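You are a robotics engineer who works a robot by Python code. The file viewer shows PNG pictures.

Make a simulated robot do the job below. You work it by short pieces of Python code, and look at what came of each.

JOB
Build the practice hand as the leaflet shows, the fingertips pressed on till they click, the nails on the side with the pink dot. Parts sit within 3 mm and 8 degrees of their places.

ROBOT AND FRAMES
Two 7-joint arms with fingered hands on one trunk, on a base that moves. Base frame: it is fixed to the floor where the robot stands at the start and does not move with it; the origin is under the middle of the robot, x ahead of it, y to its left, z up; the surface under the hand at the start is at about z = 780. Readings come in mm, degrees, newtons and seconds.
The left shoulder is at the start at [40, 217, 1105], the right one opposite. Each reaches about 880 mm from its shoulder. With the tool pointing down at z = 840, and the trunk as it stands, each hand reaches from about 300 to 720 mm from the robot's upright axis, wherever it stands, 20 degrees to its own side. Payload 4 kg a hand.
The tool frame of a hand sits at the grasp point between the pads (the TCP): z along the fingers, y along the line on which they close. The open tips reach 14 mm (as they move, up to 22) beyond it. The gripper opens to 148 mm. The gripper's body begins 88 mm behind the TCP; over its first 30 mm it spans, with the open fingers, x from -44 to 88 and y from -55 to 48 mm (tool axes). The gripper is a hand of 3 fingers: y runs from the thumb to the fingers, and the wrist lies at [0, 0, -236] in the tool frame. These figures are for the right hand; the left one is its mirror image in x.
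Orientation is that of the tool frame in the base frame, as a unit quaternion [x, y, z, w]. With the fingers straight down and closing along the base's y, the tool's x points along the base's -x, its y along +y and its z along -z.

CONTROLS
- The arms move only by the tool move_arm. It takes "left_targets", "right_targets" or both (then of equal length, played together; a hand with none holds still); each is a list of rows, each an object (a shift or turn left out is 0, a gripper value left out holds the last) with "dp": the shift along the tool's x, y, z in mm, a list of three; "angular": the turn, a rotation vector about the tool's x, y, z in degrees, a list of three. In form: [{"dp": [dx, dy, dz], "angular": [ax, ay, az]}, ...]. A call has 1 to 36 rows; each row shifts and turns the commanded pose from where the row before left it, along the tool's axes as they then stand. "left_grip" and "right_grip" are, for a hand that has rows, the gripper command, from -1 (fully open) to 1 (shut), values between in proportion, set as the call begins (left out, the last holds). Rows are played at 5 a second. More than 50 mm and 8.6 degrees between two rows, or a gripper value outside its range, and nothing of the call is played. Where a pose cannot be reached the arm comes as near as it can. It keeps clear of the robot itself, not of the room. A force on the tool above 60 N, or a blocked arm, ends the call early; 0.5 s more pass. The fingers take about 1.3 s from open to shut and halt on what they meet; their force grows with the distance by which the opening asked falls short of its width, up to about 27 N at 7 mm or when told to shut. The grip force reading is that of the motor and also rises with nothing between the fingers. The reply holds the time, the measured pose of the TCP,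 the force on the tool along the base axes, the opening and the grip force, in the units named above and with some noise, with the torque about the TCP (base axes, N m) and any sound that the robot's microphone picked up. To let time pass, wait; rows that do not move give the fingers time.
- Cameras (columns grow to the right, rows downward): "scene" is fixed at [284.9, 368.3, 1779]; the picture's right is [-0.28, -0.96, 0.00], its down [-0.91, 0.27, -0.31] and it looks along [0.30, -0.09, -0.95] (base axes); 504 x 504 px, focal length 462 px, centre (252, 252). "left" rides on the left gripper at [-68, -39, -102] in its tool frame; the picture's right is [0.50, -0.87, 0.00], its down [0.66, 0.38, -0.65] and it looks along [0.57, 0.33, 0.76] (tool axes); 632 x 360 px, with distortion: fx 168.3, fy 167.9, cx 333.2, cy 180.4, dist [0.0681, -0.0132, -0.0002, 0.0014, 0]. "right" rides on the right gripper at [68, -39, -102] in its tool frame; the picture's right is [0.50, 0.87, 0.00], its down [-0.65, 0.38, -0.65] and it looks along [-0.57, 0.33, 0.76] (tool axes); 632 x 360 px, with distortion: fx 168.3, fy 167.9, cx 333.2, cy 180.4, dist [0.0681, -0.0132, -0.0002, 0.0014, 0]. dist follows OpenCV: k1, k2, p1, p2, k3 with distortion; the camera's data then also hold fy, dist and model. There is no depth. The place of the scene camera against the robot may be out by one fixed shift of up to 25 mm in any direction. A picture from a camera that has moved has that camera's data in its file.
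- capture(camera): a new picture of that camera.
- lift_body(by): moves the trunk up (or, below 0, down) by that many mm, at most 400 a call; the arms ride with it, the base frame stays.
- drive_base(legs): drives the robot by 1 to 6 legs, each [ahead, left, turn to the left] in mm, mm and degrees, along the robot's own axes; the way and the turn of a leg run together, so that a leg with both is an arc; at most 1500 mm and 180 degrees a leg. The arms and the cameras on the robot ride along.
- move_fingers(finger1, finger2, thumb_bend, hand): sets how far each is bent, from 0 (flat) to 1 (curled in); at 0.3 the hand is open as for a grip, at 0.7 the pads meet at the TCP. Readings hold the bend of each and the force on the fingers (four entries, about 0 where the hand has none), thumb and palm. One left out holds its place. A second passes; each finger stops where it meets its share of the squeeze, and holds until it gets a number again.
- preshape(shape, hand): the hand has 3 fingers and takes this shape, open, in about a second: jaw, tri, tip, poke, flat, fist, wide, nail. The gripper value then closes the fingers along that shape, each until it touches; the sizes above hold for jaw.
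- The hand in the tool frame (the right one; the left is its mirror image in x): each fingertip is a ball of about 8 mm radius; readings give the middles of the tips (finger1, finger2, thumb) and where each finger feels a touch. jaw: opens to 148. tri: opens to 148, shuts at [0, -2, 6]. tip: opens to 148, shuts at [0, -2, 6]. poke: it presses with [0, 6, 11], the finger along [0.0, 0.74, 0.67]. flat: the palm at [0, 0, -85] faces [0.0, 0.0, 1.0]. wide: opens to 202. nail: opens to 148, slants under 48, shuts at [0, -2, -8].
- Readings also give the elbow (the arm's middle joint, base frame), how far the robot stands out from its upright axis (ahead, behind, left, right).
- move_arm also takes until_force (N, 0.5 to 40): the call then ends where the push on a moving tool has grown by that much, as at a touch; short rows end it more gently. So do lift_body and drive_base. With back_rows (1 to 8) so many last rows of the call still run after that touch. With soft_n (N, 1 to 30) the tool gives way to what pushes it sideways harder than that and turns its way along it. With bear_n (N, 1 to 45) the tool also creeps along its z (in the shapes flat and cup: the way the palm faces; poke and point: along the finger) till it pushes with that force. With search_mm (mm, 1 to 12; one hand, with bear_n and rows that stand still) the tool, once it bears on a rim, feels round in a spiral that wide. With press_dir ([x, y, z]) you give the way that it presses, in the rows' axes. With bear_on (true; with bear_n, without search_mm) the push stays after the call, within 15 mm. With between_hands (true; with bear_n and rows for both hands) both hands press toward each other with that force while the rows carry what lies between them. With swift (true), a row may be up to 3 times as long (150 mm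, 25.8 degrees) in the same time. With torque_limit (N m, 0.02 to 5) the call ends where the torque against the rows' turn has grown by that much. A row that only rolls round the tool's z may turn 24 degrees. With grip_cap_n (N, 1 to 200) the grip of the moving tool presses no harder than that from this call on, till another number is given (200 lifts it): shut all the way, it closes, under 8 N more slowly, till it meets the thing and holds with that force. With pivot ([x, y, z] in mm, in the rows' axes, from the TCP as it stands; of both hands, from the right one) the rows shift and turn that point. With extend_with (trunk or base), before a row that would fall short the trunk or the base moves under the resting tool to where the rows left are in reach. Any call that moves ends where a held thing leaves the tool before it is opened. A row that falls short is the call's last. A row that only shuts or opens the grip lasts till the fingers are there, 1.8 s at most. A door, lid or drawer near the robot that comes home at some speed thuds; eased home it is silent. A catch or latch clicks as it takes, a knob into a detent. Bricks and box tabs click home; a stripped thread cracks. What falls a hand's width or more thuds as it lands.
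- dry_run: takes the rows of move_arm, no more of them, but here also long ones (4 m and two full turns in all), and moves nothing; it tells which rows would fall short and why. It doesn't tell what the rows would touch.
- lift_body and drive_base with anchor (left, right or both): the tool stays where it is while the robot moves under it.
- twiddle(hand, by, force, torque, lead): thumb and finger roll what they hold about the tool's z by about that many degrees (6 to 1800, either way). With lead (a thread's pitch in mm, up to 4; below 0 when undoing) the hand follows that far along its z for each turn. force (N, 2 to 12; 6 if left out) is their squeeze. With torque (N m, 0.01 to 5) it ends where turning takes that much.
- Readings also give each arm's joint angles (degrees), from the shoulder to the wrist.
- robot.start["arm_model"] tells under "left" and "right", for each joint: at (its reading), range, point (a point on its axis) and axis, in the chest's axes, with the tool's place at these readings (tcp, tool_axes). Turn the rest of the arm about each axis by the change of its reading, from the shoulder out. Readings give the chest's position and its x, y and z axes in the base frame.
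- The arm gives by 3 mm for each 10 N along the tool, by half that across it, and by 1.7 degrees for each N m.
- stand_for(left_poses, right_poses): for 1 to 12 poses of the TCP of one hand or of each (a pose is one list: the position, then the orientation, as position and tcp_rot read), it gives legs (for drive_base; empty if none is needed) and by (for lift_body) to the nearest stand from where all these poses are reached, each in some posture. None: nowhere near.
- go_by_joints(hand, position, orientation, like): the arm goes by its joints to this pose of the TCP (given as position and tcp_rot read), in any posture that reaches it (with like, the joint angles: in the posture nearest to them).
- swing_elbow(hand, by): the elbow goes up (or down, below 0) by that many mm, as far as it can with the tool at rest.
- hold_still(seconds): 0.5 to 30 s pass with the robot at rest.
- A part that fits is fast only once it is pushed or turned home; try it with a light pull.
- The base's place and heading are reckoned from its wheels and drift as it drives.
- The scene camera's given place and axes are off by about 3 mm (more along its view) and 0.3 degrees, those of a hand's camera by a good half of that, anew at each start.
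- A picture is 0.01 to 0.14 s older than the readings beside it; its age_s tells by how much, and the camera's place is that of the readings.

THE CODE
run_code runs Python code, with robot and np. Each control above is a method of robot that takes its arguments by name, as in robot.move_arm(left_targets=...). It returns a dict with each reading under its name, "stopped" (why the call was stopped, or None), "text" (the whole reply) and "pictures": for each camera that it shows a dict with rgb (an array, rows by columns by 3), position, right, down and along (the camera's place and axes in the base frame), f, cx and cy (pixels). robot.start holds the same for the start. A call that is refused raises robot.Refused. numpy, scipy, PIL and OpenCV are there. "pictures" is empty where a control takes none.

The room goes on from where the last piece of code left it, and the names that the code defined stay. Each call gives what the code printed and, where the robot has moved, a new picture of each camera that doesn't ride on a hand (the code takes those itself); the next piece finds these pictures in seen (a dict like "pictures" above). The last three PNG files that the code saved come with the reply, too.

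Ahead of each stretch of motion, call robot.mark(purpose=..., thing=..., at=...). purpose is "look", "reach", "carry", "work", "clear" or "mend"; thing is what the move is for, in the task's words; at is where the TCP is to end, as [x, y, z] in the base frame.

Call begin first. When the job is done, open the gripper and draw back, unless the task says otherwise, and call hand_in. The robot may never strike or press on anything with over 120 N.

Request:
begin()

```text
The code runs in /workdir/runs/start0.
time: 0.0
left_position: [352.7, 285.0, 1008.9]
left_tcp_rot: [0.0, 1.0, -0.001, -0.001]
left_ft_force: [1.0, 0.2, 0.0]
left_moment: [0.02, 0.02, 0.03]
left_finger_gap: 148.0
left_grasp_force: 0.1
left_shape: jaw
left_bend: [0.3, 0.3, 0.3]
left_finger forces: [0.0, 0.1, 0.0, 0.0, 0.0, 0.1]
left_fingertips: [[-70.8, 40.9, 6.5], [71.5, 40.7, 6.1], [0.3, -82.0, 5.9]]
left_joint angles: [101.6, 61.2, -73.2, 128.1, -119.9, 136.6, -70.4]
left_elbow: [235.6, 523.8, 1155.4]
right_position: [452.4, 10.3, 1015.1]
right_tcp_rot: [0.002, 1.0, 0.0, 0.0]
right_ft_force: [-0.3, -0.4, 1.1]
right_moment: [-0.02, -0.02, 0.01]
right_finger_gap: 147.9
right_grasp_force: 0.1
right_shape: jaw
right_bend: [0.3, 0.3, 0.3]
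right_finger forces: [0.0, 0.1, 0.0, 0.0, 0.0, 0.1]
right_fingertips: [[70.7, 40.6, 6.6], [-71.0, 41.1, 5.7], [-0.8, -81.6, 5.8]]
right_joint angles: [109.2, 11.9, -88.9, 93.5, -109.1, 114.8, 134.5]
right_elbow: [379.6, -264.1, 1226.5]
trunk travel left (down, up): [-275.0, 231.0]
robot x, y, heading: [-0.6, -1.6, 0.2]
stands out: [535.0, 276.0, 594.0, 316.0]
chest position: [4.5, 0.6, 1105.0]
chest axes: [[1.0, 0.0, -0.0042], [0.0, 1.0, -0.0015], [0.0042, 0.0015, 1.0]]
at 0 s; pictures: scene
```

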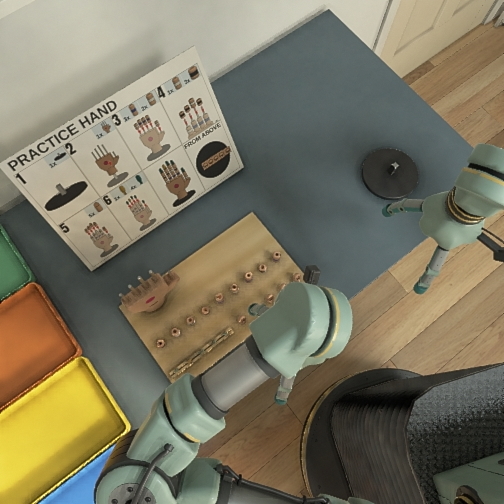

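```python
import numpy as np, cv2, os, pickle
from PIL import Image
print(robot.start.keys())
print(robot.start["arm_model"])
P={}
for c in ["scene","left","right"]:
    r=robot.capture(camera=c)
    P[c]=r["pictures"][c]
    print(c,{k:v for k,v in P[c].items() if k!='rgb'})
im=Image.fromarray(P['scene']['rgb'])
im.crop((0,30,260,290)).resize((1300,1300),Image.LANCZOS).save('a.png')
Image.fromarray(P['left']['rgb']).resize((1264,720),Image.LANCZOS).save('b.png')
Image.fromarray(P['right']['rgb']).resize((1264,720),Image.LANCZOS).save('c.png')
print(r['text'])
```

```text
dict_keys(['stopped', 'text', 'time', 'left_position', 'left_tcp_rot', 'left_ft_force', 'left_moment', 'left_finger_gap', 'left_grasp_force', 'left_shape', 'left_bend', 'left_finger forces', 'left_fingertips', 'left_joint angles', 'left_elbow', 'right_position', 'right_tcp_rot', 'right_ft_force', 'right_moment', 'right_finger_gap', 'right_grasp_force', 'right_shape', 'right_bend', 'right_finger forces', 'right_fingertips', 'right_joint angles', 'right_elbow', 'trunk travel left (down, up)', 'robot x, y, heading', 'stands out', 'chest position', 'chest axes', 'pictures', 'arm_model'])
{'left': {'at': [101.58, 61.15, -73.23, 128.09, -119.91, 136.61, -70.45], 'range': [[-66.0, 170.0], [-23.0, 147.0], [-147.0, 147.0], [2.0, 144.0], [-164.0, 164.0], [-164.0, 164.0], [-172.0, 172.0]], 'point': [[35.3, 144.8, 1.2], [35.3, 214.9, 1.3], [87.1, 310.9, 12.3], [230.7, 520.9, 51.5], [283.4, 452.6, 88.5], [341.6, 281.8, 144.3], [342.0, 281.9, 89.3]], 'axis': [[0.0, -1.0, -0.0015], [-0.2049, -0.0014, 0.9788], [-0.4722, -0.8758, -0.1001], [0.4435, -0.1379, -0.8856], [-0.3082, 0.9044, -0.2952], [0.286, 0.815, 0.504], [-0.0074, -0.002, 1.0]], 'slides': [False, False, False, False, False, False, False], 'tcp': [343.4, 282.3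, -91.4], 'tool_axes': [[-1.0, 0.0, -0.0074], [0.0, 1.0, 0.002], [0.0074, 0.002, -1.0]]}, 'right': {'at': [109.21, 11.93, -88.88, 93.54, -109.06, 114.8, 134.55], 'range': [[-66.0, 170.0], [-23.0, 147.0], [-147.0, 147.0], [2.0, 144.0], [-164.0, 164.0], [-164.0, 164.0], [-172.0, 172.0]], 'point': [[35.3, -148.0, 0.8], [35.3, -218.2, 0.7], [136.4, -240.9, 36.3], [377.9, -264.4, 122.2], [417.6, -180.9, 138.2], [442.4, 5.9, 151.2], [442.8, 6.1, 96.2]], 'axis': [[0.0, -1.0, -0.0015], [0.333, 0.0014, -0.9429], [0.9226, -0.2072, 0.3255], [-0.3368, -0.0205, 0.9414], [0.1311, 0.989, 0.0685], [-0.6023, 0.6204, -0.5023], [0.0069, 0.0033, -1.0]], 'slides': [False, False, False, False, False, False, False], 'tcp': [444.0, 6.6, -84.5], 'tool_axes': [[-1.0, 0.0027, -0.0069], [0.0027, 1.0, 0.0033], [0.0069, 0.0033, -1.0]]}}
scene {'position': array([ 284.9,  368.3, 1779. ]), 'right': array([-0.2812, -0.9597,  0.    ]), 'down': array([-0.912 ,  0.2672, -0.3112]), 'along': array([ 0.2987, -0.0875, -0.9503]), 'f': 462.5, 'cx': 252.0, 'cy': 252.0, 'age_s': 0.036}
left {'position': array([ 418. ,  247.3, 1111.9]), 'right': array([-0.5005, -0.8657,  0.0018]), 'down': array([-0.6542,  0.3795,  0.6543]), 'along': array([-0.5671,  0.3262, -0.7563]), 'f': 168.3, 'cx': 333.2, 'cy': 180.4, 'fy': 167.9, 'dist': array([ 0.0681, -0.0132, -0.0002,  0.0014,  0.    ]), 'model': 'radial', 'age_s': 0.043}
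right {'position': array([ 385.1,  -29.1, 1117.8]), 'right': array([-0.4976,  0.8674,  0.0022]), 'down': array([0.6576, 0.3755, 0.6531]), 'along': array([ 0.5657,  0.3264, -0.7573]), 'f': 168.3, 'cx': 333.2, 'cy': 180.4, 'fy': 167.9, 'dist': array([ 0.0681, -0.0132, -0.0002,  0.0014,  0.    ]), 'model': 'radial', 'age_s': 0.029}
taken
at 0 s; pictures: a.png, b.png, c.png
```

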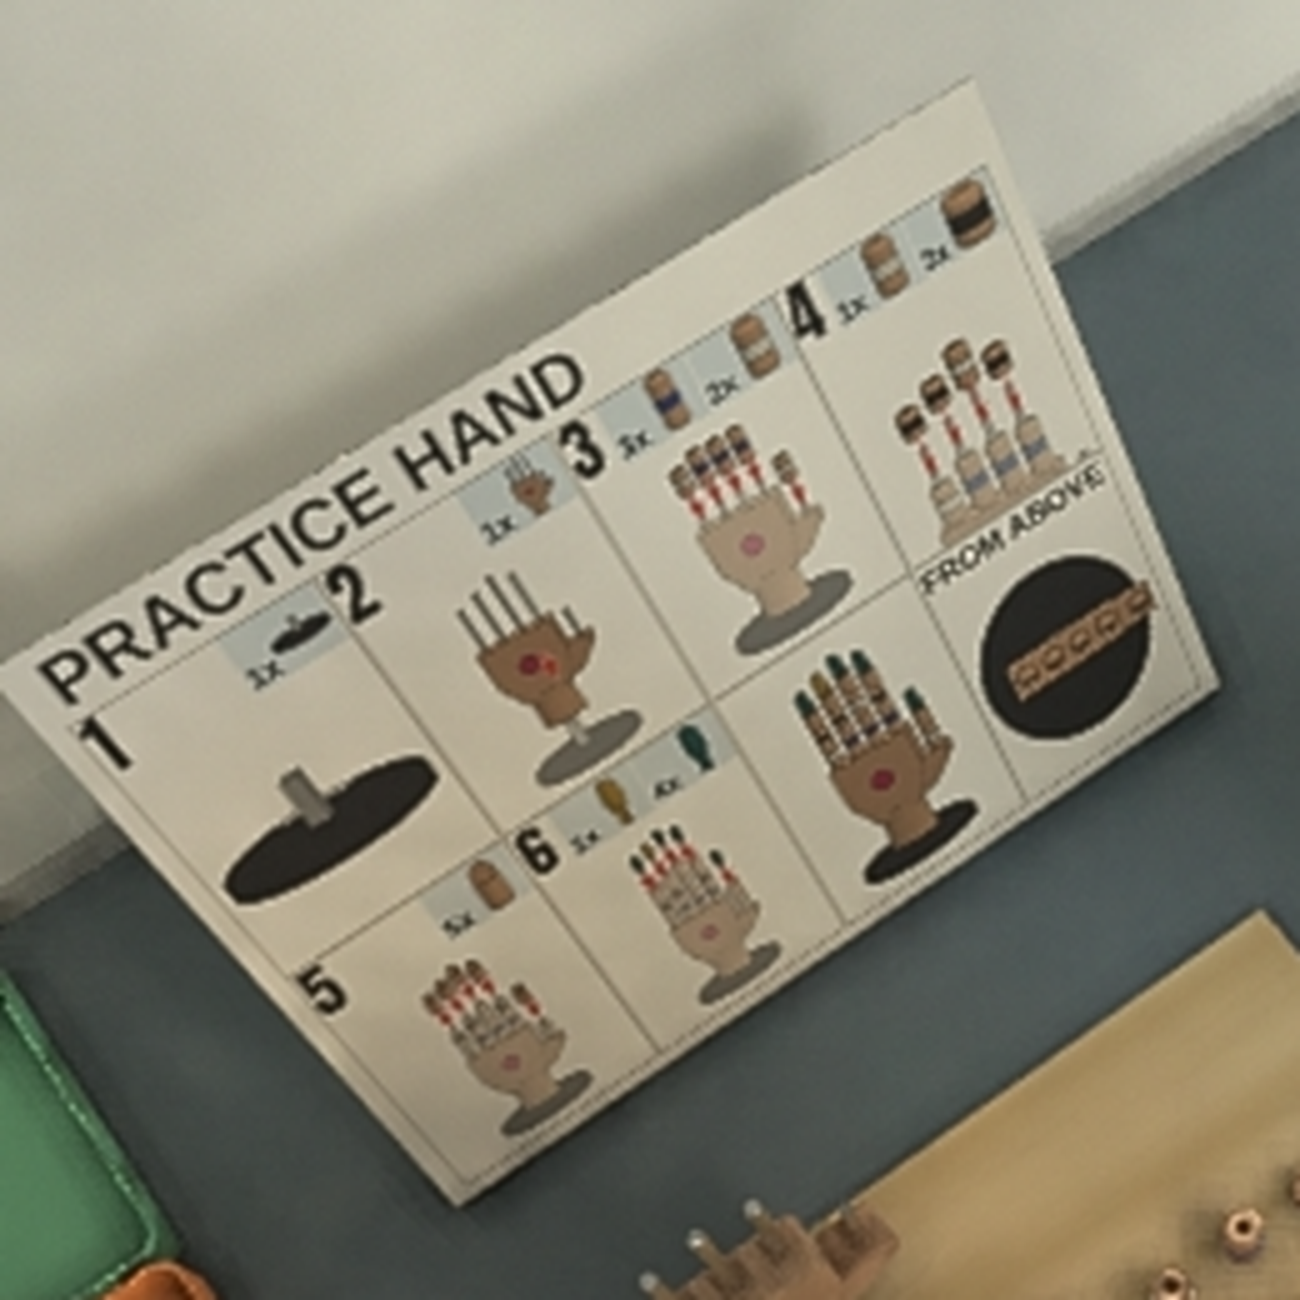

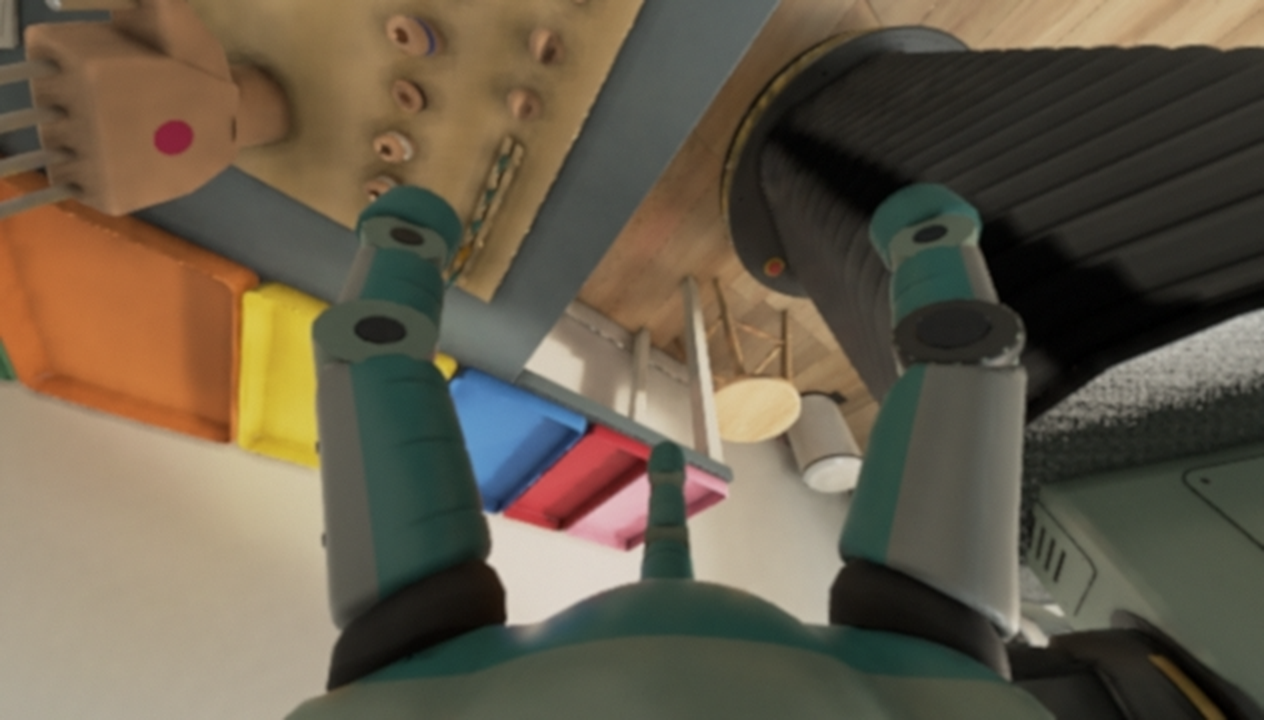

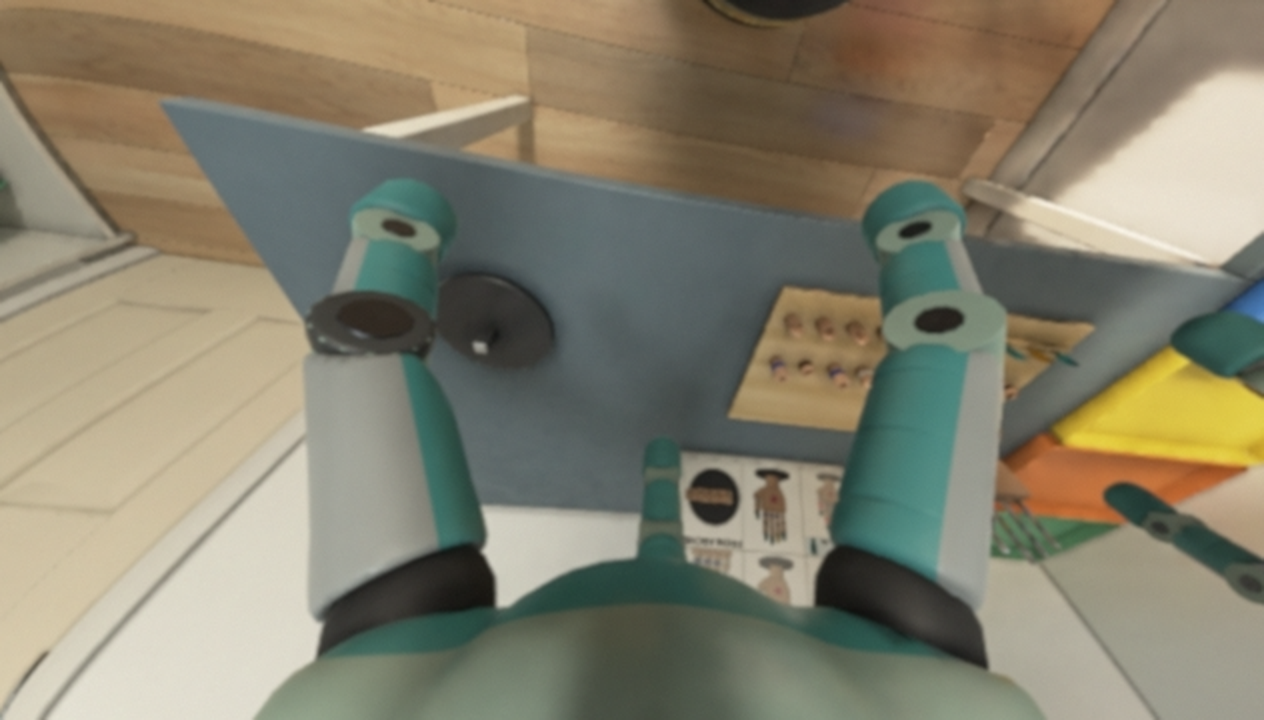

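```python
def avg(c,n=8):
    a=[];
    for i in range(n):
        p=robot.capture(camera=c)["pictures"][c]; a.append(p['rgb'].astype(np.float32))
    q=dict(p); q['rgb']=np.mean(a,0); q['sd']=np.std(a,0).mean()
    return q
S0=avg('scene',16); L0=avg('left',8); R0=avg('right',8)
print(S0['sd'],L0['sd'])
def u8(a): return np.clip(a,0,255).astype(np.uint8)
def crop(p,box,s,name=None,gam=1.0):
    a=p['rgb'] if isinstance(p,dict) else p
    x0,y0,x1,y1=box
    c=a[y0:y1,x0:x1].astype(np.float32)
    c=cv2.resize(c,None,fx=s,fy=s,interpolation=cv2.INTER_CUBIC)
    c=255*(np.clip(c,0,255)/255)**gam
    if name: Image.fromarray(u8(c)).save(name)
    return u8(c)
# rectify leaflet
src=np.float32([[-1,162.5],[194.5,45.5],[244,167.5],[91.5,271]])
W,H=1500,1000
M=cv2.getPerspectiveTransform(src-0.5,np.float32([[0,0],[W,0],[W,H],[0,H]]))
lf=cv2.warpPerspective(S0['rgb'],M,(W,H),flags=cv2.INTER_LANCZOS4)
Image.fromarray(u8(lf*1.2)).save('a.png')
crop(S0,(110,200,320,400),6,'b.png')
crop(S0,(350,135,430,215),12,'c.png',0.7)
```

```text
0.7655192 2.2351167
at 0 s; pictures: a.png, b.png, c.png
```

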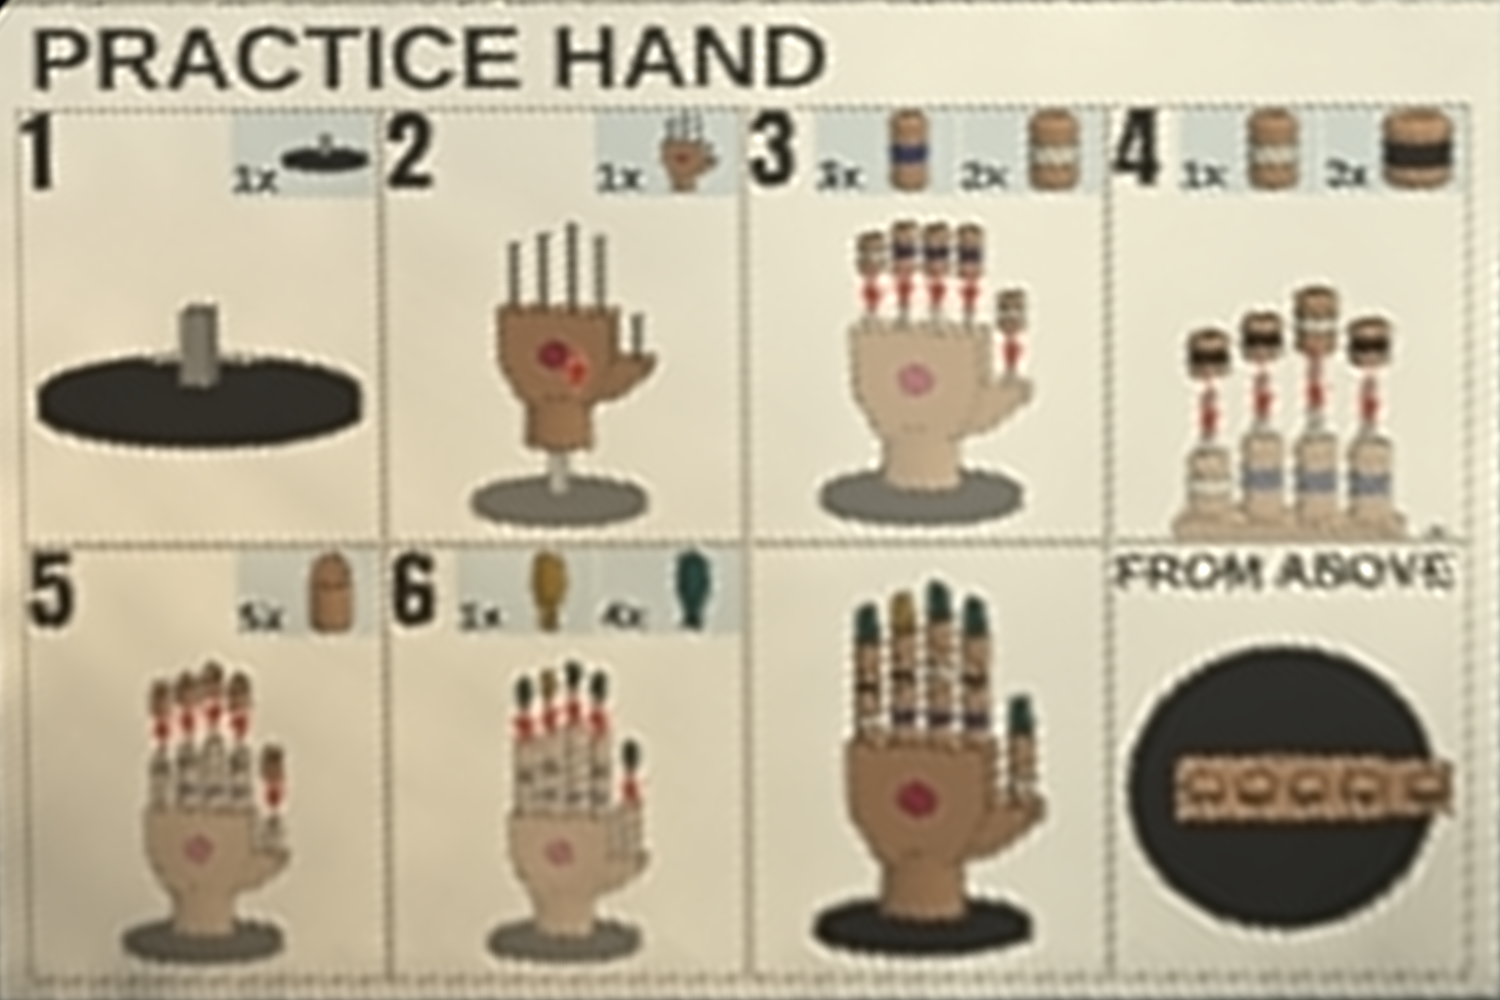

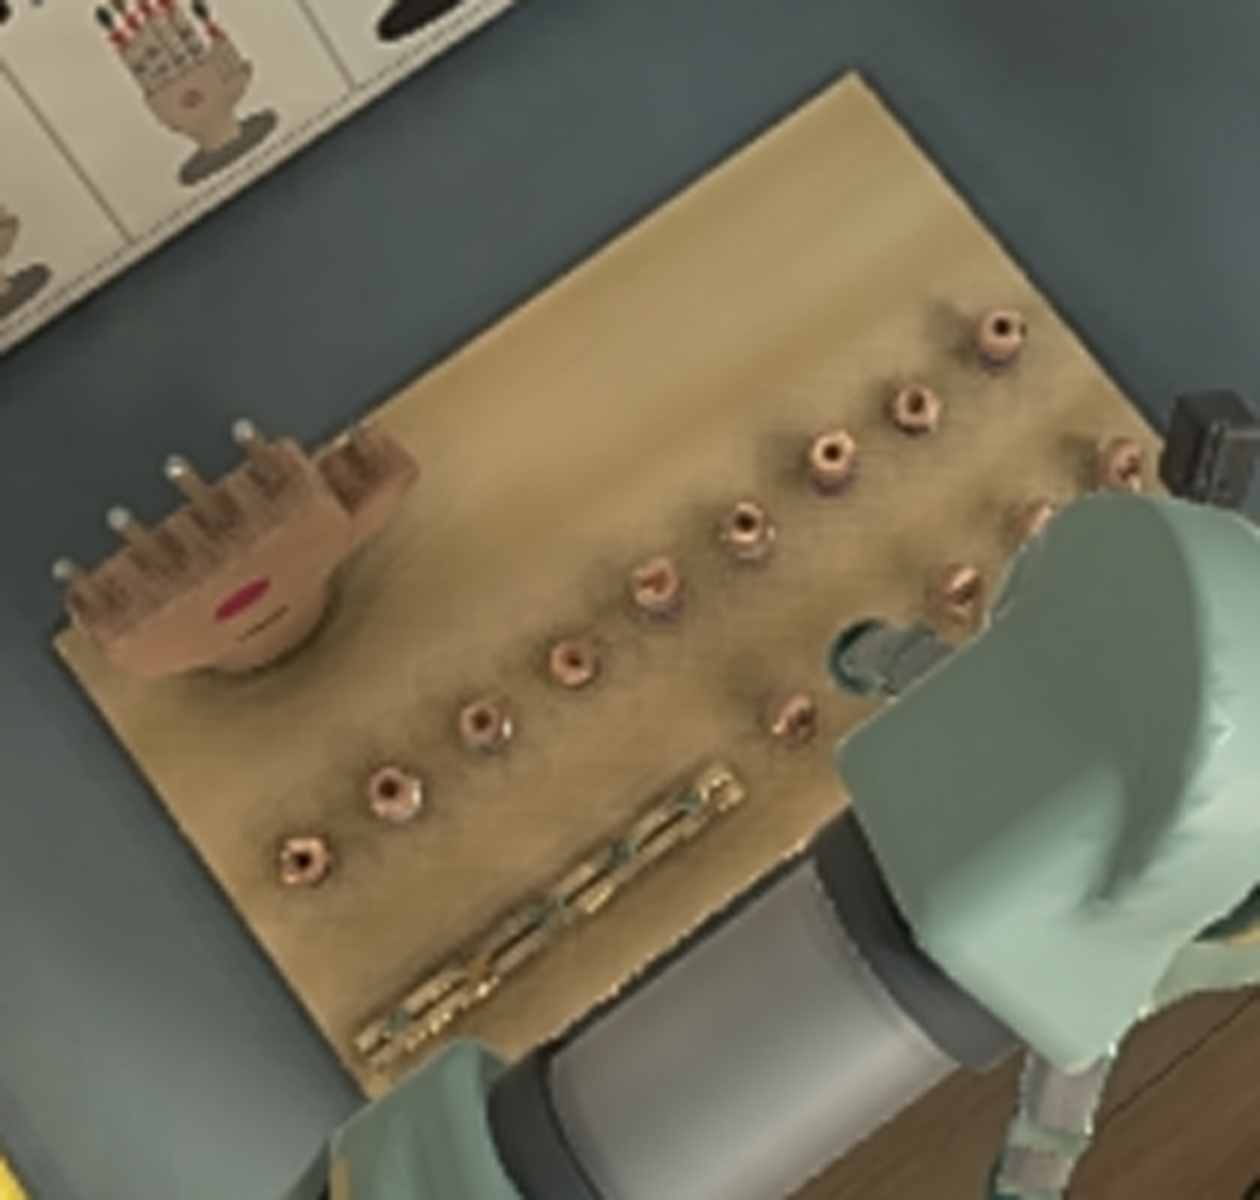

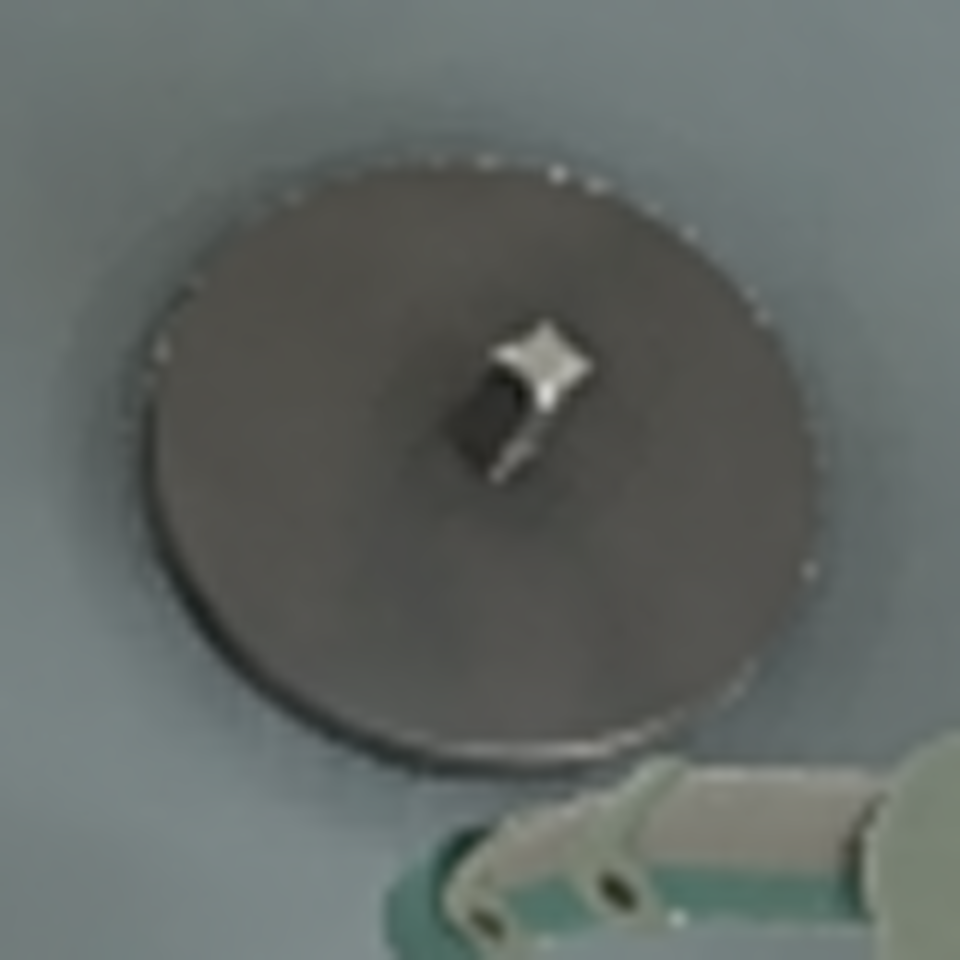

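```python
from scipy.spatial.transform import Rotation as Rot
from scipy.optimize import least_squares
np.set_printoptions(precision=2,suppress=True,linewidth=160)
def camR(p):
    R=np.array([p['right'],p['down'],p['along']],float)
    u,s,vt=np.linalg.svd(R); return u@vt
def Kd(p):
    K=np.array([[p['f'],0,p['cx']],[0,p.get('fy',p['f']),p['cy']],[0,0,1.]])
    d=np.array(p.get('dist',np.zeros(5)),float); return K,d
def proj(p,X):
    X=np.atleast_2d(np.array(X,float)); K,d=Kd(p)
    c=(X-np.array(p['position']))@camR(p).T
    x=c[:,0]/c[:,2]; y=c[:,1]/c[:,2]; r2=x*x+y*y
    k=1+d[0]*r2+d[1]*r2**2+d[4]*r2**3
    xd=x*k+2*d[2]*x*y+d[3]*(r2+2*x*x); yd=y*k+d[2]*(r2+2*y*y)+2*d[3]*x*y
    return np.c_[K[0,0]*xd+K[0,2],K[1,1]*yd+K[1,2]]
def ray(p,uv):
    K,d=Kd(p)
    n=cv2.undistortPointsIter(np.array(uv,float).reshape(-1,1,2),K,d,None,None,(3,100,1e-9)).reshape(-1,2)
    v=np.c_[n,np.ones(len(n))]@camR(p); return v/np.linalg.norm(v,axis=1,keepdims=True)
def onz(p,uv,z):
    v=ray(p,uv); o=np.array(p['position']); return o+v*((z-o[2])/v[:,2:3])
def tri(obs):
    A=np.zeros((3,3));b=np.zeros(3)
    for p,uv in obs:
        v=ray(p,uv)[0]; o=np.array(p['position']); Q=np.eye(3)-np.outer(v,v); A+=Q;b+=Q@o
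    X=np.linalg.solve(A,b); return X,[proj(p,X)[0]-uv for p,uv in obs]
def cs(x,y,box=(110,200),s=6): return np.array([box[0]+x/s,box[1]+y/s])
for n,uv,z in [('board far right',cs(855,70),785),('board far left',cs(52,645),785),('base',cs(485,460,(350,135),12),790),('peg',cs(545,362,(350,135),12),820)]:
    print(n,onz(S0,uv,z))
for uv in [(303,860),(390,790),(482,720),(572,662),(655,580),(745,522),(832,453),(916,404),(1002,327)]:
    print(onz(S0,cs(*uv),805))
for uv in [(795,715),(960,590),(1125,462)]:print(onz(S0,cs(*uv),805))
for uv in [(395,1025),(480,970),(555,910),(625,852),(695,803)]:print(onz(S0,cs(*uv),805))
crop(L0,(0,0,330,170),4,'a.png')
crop(R0,(340,130,580,290),6,'b.png')
crop(R0,(200,120,300,200),10,'c.png',0.8)
```

```text
board far right [[691.79 247.88 785.  ]]
board far left [[556.93 590.93 785.  ]]
base [[692.28 -94.75 790.  ]]
peg [[696.4 -99.7 820. ]]
[[452.6  517.63 805.  ]]
[[467.68 483.07 805.  ]]
[[482.5  446.27 805.  ]]
[[493.58 410.65 805.  ]]
[[513.96 374.69 805.  ]]
[[525.43 338.02 805.  ]]
[[541.33 300.74 805.  ]]
[[550.5  266.12 805.  ]]
[[569.88 227.18 805.  ]]
[[453.19 339.94 805.  ]]
[[479.77 270.97 805.  ]]
[[508.19 199.65 805.  ]]
[[389.51 499.89 805.  ]]
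[[399.14 467.69 805.  ]]
[[411.5  437.98 805.  ]]
[[423.84 409.73 805.  ]]
[[433.33 381.93 805.  ]]
at 0 s; pictures: a.png, b.png, c.png
```

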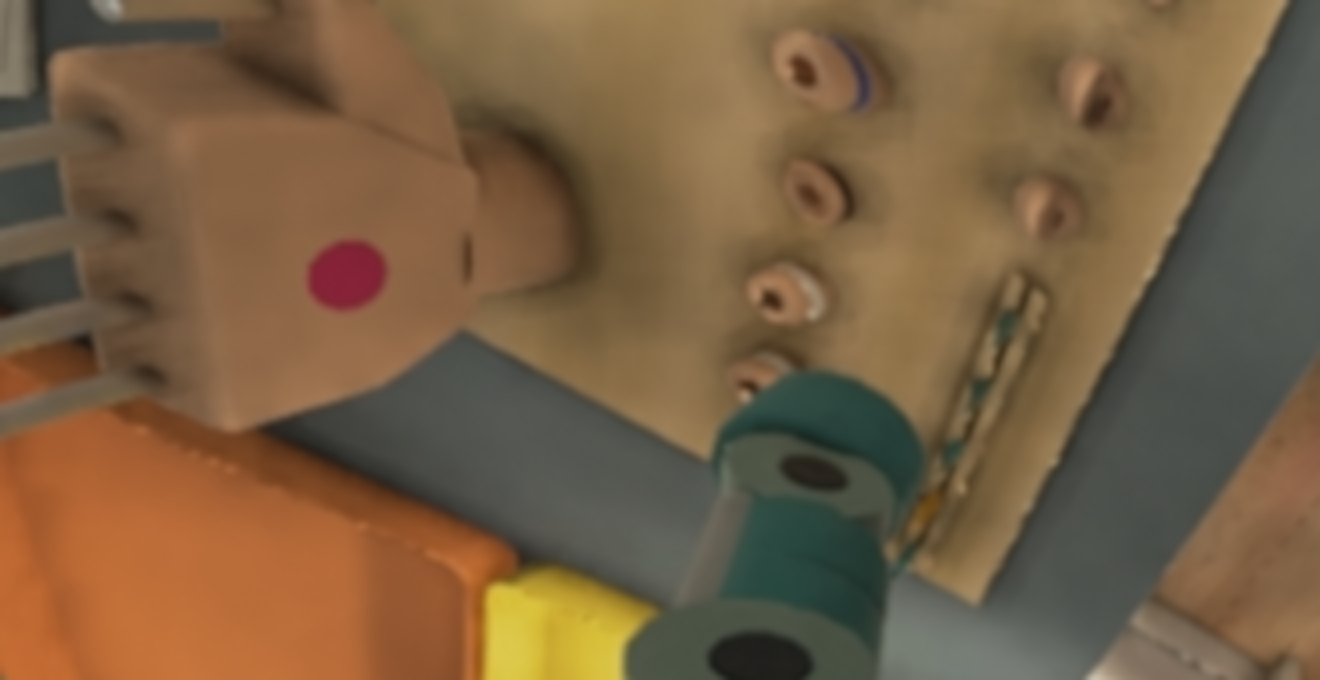

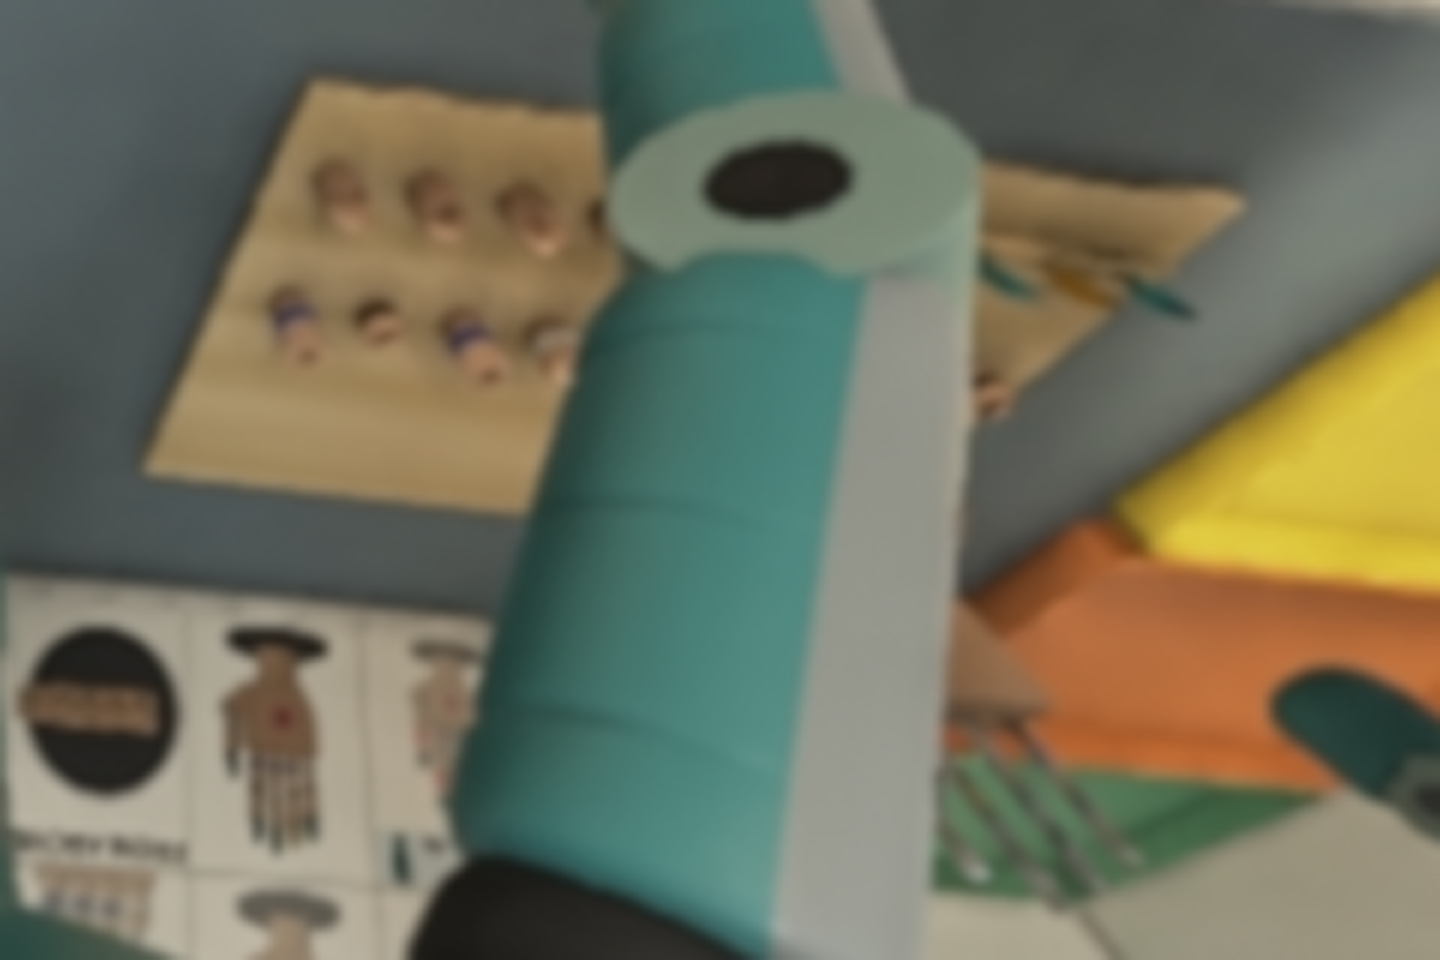

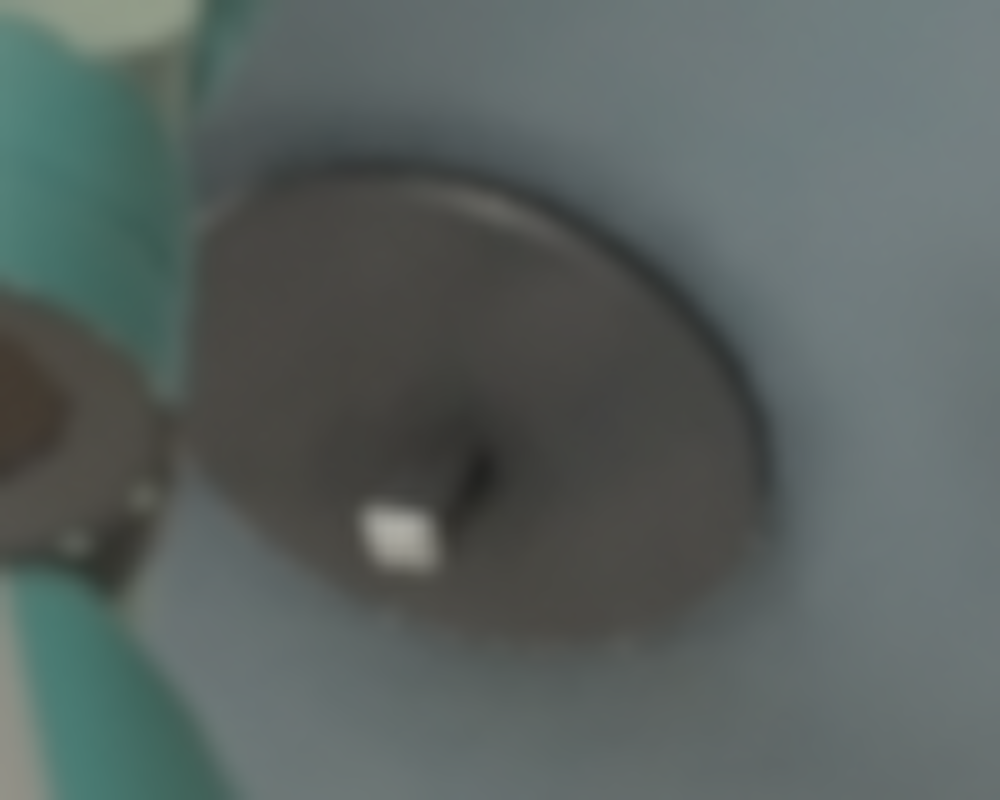

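```python
crop(S0,(150,100,504,504),3,'a.png')
crop(S0,(110,255,190,325),14,'b.png',0.8)
# table edge from the right camera (pixels of 2x picture)
for uv in [(165,100),(520,160),(860,218),(1215,265)]:
    print('edge',onz(R0,np.array(uv)/2,780))
def cr(x,y,box,s): return np.array([box[0]+(x+.5)/s-.5,box[1]+(y+.5)/s-.5])
print('peg',tri([(S0,cr(545,362,(350,135),12)),(R0,cr(400,538,(200,120),10))]))
print('corner FR',tri([(S0,cr(855,70,(110,200),6)),(R0,cr(143,472,(340,130),6))]))
print('corner NL',tri([(L0,cr(978,603,(0,0),4)),(R0,cr(1245,203,(340,130),6))]))
print('dot',tri([(S0,cr(243,599,(110,200),6)),(L0,cr(347,274,(0,0),4))]))
print('seg',tri([(S0,cr(482,720,(110,200),6)),(L0,cr(770,298,(0,0),4))]))
print('seg',tri([(S0,cr(572,662,(110,200),6)),(L0,cr(808,196,(0,0),4))]))
print('seg',tri([(S0,cr(655,578,(110,200),6)),(L0,cr(800,70,(0,0),4))]))
print('seg',tri([(S0,cr(1002,327,(110,200),6)),(R0,cr(305,355,(340,130),6))]))
for a,b in [((64,570),(1135,858)),((119,518),(1060,905)),((244,430),(978,875))]:
    print('rod',tri([(S0,cr(*a,(110,200),6)),(R0,cr(*b,(340,130),6))]))
```

```text
edge [[ 599.7  -341.96  780.  ]]
edge [[ 502.31 -105.78  780.  ]]
edge [[390.85 186.63 780.  ]]
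edge [[258.01 526.9  780.  ]]
peg (array([694.98, -94.44, 821.15]), [array([-1.28,  1.31]), array([-2.04,  0.49])])
corner FR (array([690.11, 250.  , 784.07]), [array([-0.25,  1.45]), array([-0.87,  0.7 ])])
corner NL (array([347.83, 515.45, 781.35]), [array([-0.63, -1.07]), array([ 1.73, -0.48])])
dot (array([527.9 , 508.46, 872.56]), [array([0.14, 1.73]), array([-4.38, -3.2 ])])
seg (array([477.14, 445.33, 823.46]), [array([0.35, 1.23]), array([-2.16, -1.87])])
seg (array([489.61, 410.86, 815.92]), [array([0.3 , 1.24]), array([-2.16, -2.28])])
seg (array([504.57, 375.43, 834.63]), [array([0.28, 1.97]), array([-3.71, -4.82])])
seg (array([563.55, 231.02, 822.11]), [array([-0.  ,  1.14]), array([-0.78,  0.7 ])])
rod (array([531.49, 546.35, 952.06]), [array([0.12, 1.29]), array([-1.06,  0.6 ])])
rod (array([546.68, 523.6 , 964.01]), [array([-0.13, -2.83]), array([ 2.31, -1.27])])
rod (array([556.41, 482.75, 963.01]), [array([0.04, 0.93]), array([-0.74,  0.45])])
at 0 s; pictures: a.png, b.png
```

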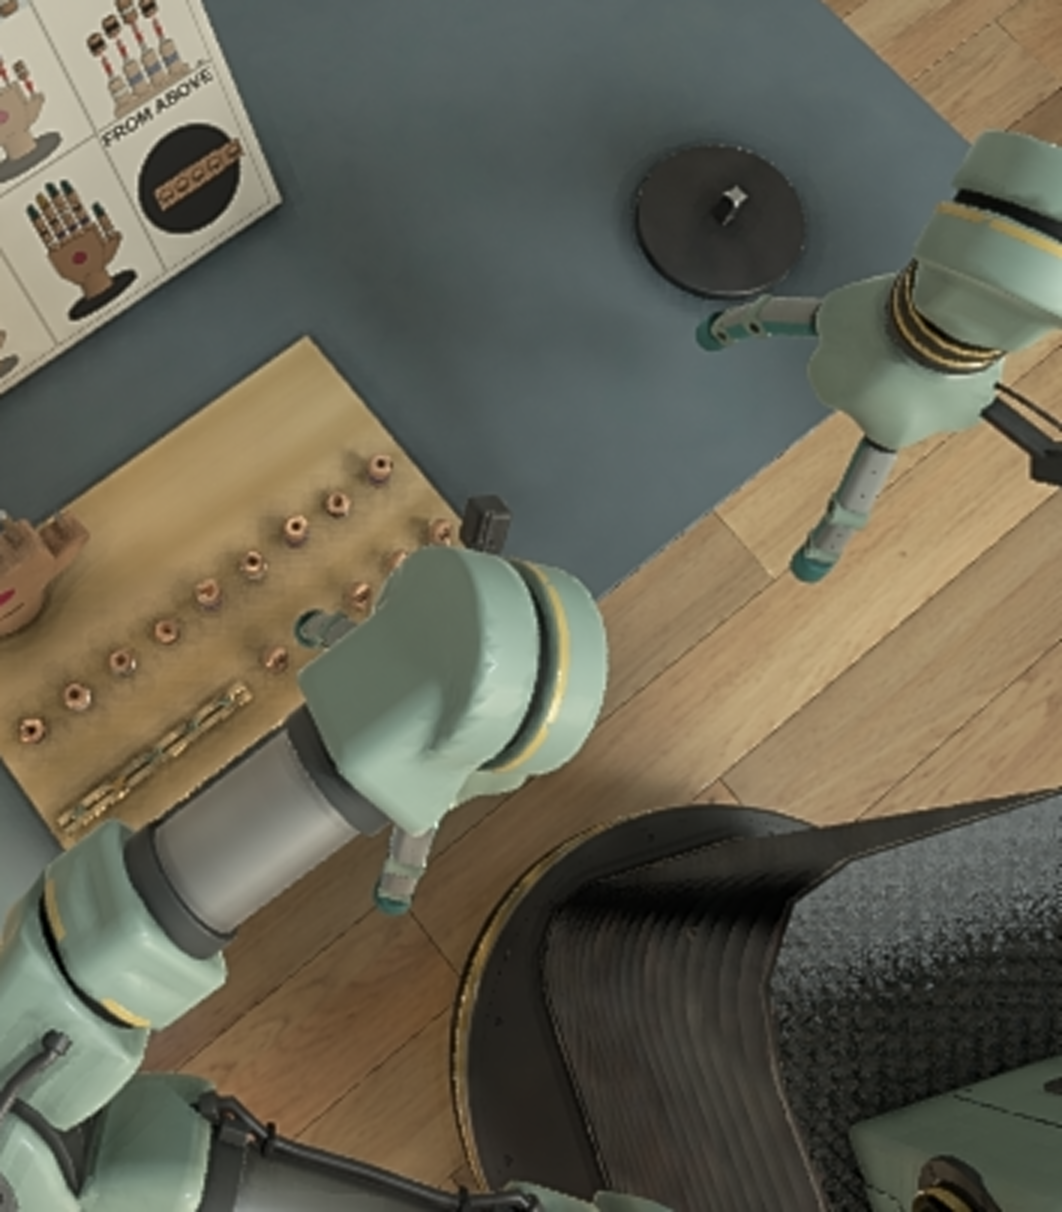

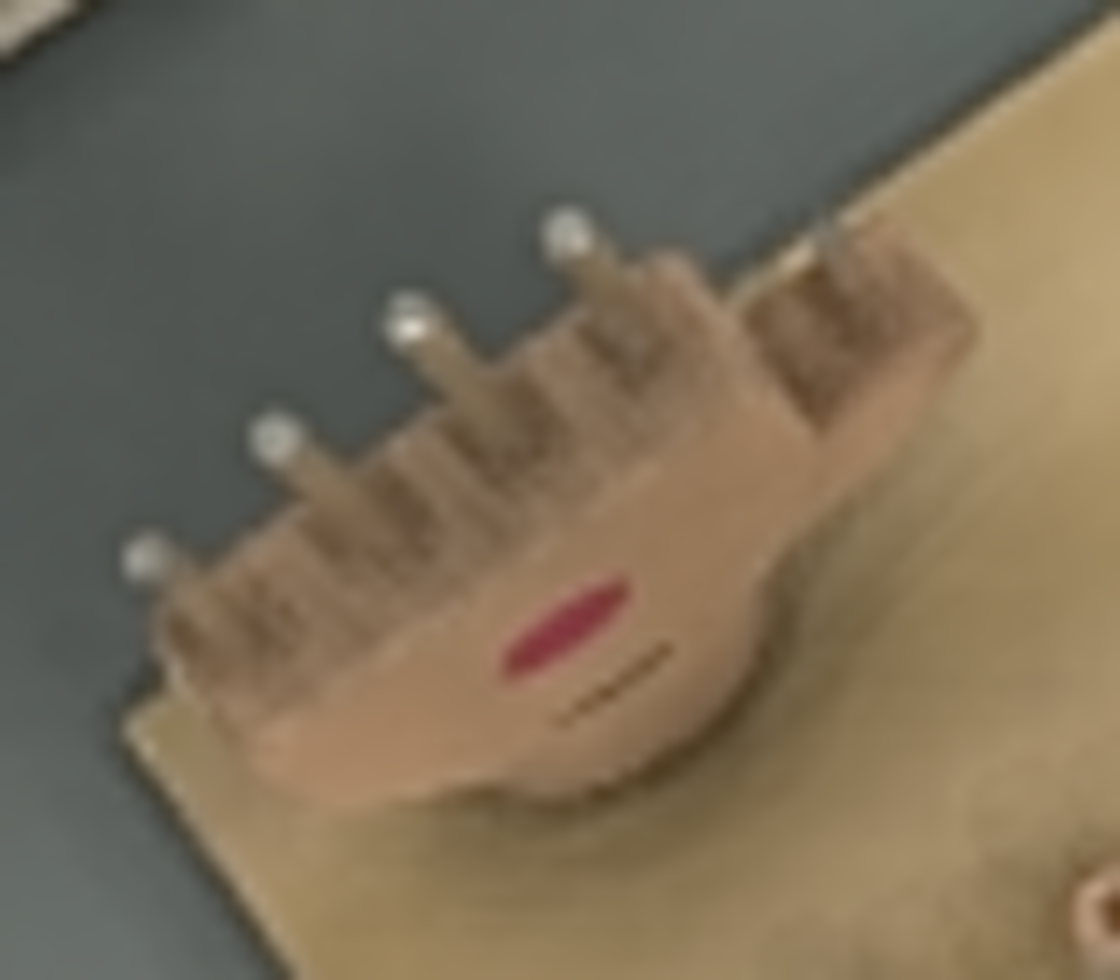

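```python
AM=robot.start['arm_model']
def fk(side,q):
    m=AM[side]; R=np.eye(3); t=np.zeros(3); pts=[]
    for i in range(7):
        a=np.array(m['axis'][i]); a=a/np.linalg.norm(a); p=np.array(m['point'][i])
        pts.append(R@p+t)
        Ri=Rot.from_rotvec(a*np.radians(q[i]-m['at'][i])).as_matrix()
        t=R@(p-Ri@p)+t; R=R@Ri
    return R@np.array(m['tcp'])+t, R@np.array(m['tool_axes']).T, np.array(pts)
def Rdown(yaw):
    # yaw: direction of tool y in base frame (deg)
    y=np.array([np.cos(np.radians(yaw)),np.sin(np.radians(yaw)),0]); z=np.array([0,0,-1.]); return np.c_[np.cross(y,z),y,z]
def ik(side,pos,R,q0,w=0.02):
    rg=np.array(AM[side]['range']); q0=np.clip(q0,rg[:,0]+2.1,rg[:,1]-2.1)
    def f(q):
        p,Rr,_=fk(side,q)
        return np.r_[p-pos,200*Rot.from_matrix(Rr@R.T).as_rotvec(),w*(q-q0)]
    s=least_squares(f,q0,bounds=(rg[:,0]+2,rg[:,1]-2),max_nfev=60)
    return s.x,np.linalg.norm(s.fun[:6])
TH=21.5
Vv=np.array([np.cos(np.radians(TH)),np.sin(np.radians(TH)),0]); Uu=np.array([Vv[1],-Vv[0],0])
def uv2b(u,v,z): return Uu*u+Vv*v+np.array([0,0,z])
def b2uv(p): p=np.array(p); return np.array([p@Uu,p@Vv,p[2]])
for n,p in dict(peg=(695,-94,821),dot=(528,508,872),seg=(477,445,823),segR=(563,231,822),rod=(531,546,952)).items(): print(n,b2uv(p))
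tg=[(-290,680,900),(-290,680,980),(-315,605,810),(0,605,815),(-320,540,830),(0,540,815),(342,612,930),(400,612,1040),(310,612,1040)]
qL=np.array(AM['left']['at'])
for (ru,rv,lift) in [(230,200,50),(230,200,120),(180,200,100),(230,160,100)]:
  for yaw in (0,-60,60):
    print('stand',ru,rv,lift,'yaw',yaw)
    q=qL.copy(); out=[]
    for u,v,z in tg:
        pos=np.array([v-rv-4.5,-(u-ru),z-1105-lift])
        q,e=ik('left',pos,Rdown(yaw),q)
        rg=np.array(AM['left']['range']); mg=np.minimum(q-rg[:,0],rg[:,1]-q)
        out.append('%.0f/%d:%.0f'%(e,mg.argmin()+1,mg.min()))
    print('   ',out)
```

```text
peg [342.18 612.19 821.  ]
dot [-279.14  677.44  872.  ]
seg [-239.21  606.9   823.  ]
segR [ -8.59 608.49 822.  ]
rod [-313.4   694.16  952.  ]
stand 230 200 50 yaw 0
    ['43/3:2', '58/3:2', '31/7:2', '0/3:19', '42/3:2', '0/4:10', '0/2:19', '0/2:10', '0/2:25']
stand 230 200 50 yaw -60
    ['152/3:2', '176/3:2', '131/3:2', '9/3:2', '148/3:2', '0/7:2', '4/7:2', '28/7:2', '22/7:2']
stand 230 200 50 yaw 60
    ['0/7:29', '0/7:22', '0/7:38', '0/4:24', '0/7:39', '0/4:10', '0/2:20', '0/2:10', '0/2:24']
stand 230 200 120 yaw 0
    ['33/3:2', '45/7:2', '21/7:2', '0/3:17', '22/7:2', '0/4:17', '0/2:19', '0/2:11', '0/2:25']
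stand 230 200 120 yaw -60
    ['128/3:2', '155/3:2', '102/3:2', '1/7:2', '113/3:2', '0/7:6', '0/7:2', '16/7:2', '9/7:2']
stand 230 200 120 yaw 60
    ['0/7:34', '0/7:28', '0/7:41', '0/5:22', '0/7:45', '0/5:14', '0/2:20', '0/2:10', '0/2:24']
stand 180 200 100 yaw 0
    ['18/3:2', '30/7:2', '5/3:2', '0/3:20', '6/3:2', '0/4:15', '0/2:11', '0/2:2', '0/2:17']
stand 180 200 100 yaw -60
    ['118/3:2', '141/3:2', '96/3:2', '0/7:2', '107/3:2', '0/7:9', '4/7:2', '27/7:2', '15/7:2']
stand 180 200 100 yaw 60
    ['0/5:40', '0/7:36', '0/5:43', '0/5:22', '0/4:37', '0/5:14', '0/2:12', '0/2:2', '0/2:17']
stand 230 160 100 yaw 0
    ['43/7:2', '54/3:2', '29/7:2', '0/3:14', '26/7:2', '0/3:20', '0/2:18', '0/2:9', '0/2:24']
stand 230 160 100 yaw -60
    ['135/3:2', '159/3:2', '110/3:2', '15/7:2', '120/3:2', '0/7:2', '14/7:2', '34/7:2', '28/7:2']
stand 230 160 100 yaw 60
    ['0/7:27', '0/7:22', '0/7:36', '0/5:25', '0/7:40', '0/5:19', '0/2:19', '0/2:9', '0/2:24']
at 0 s; pictures: none, as the robot has not moved
```

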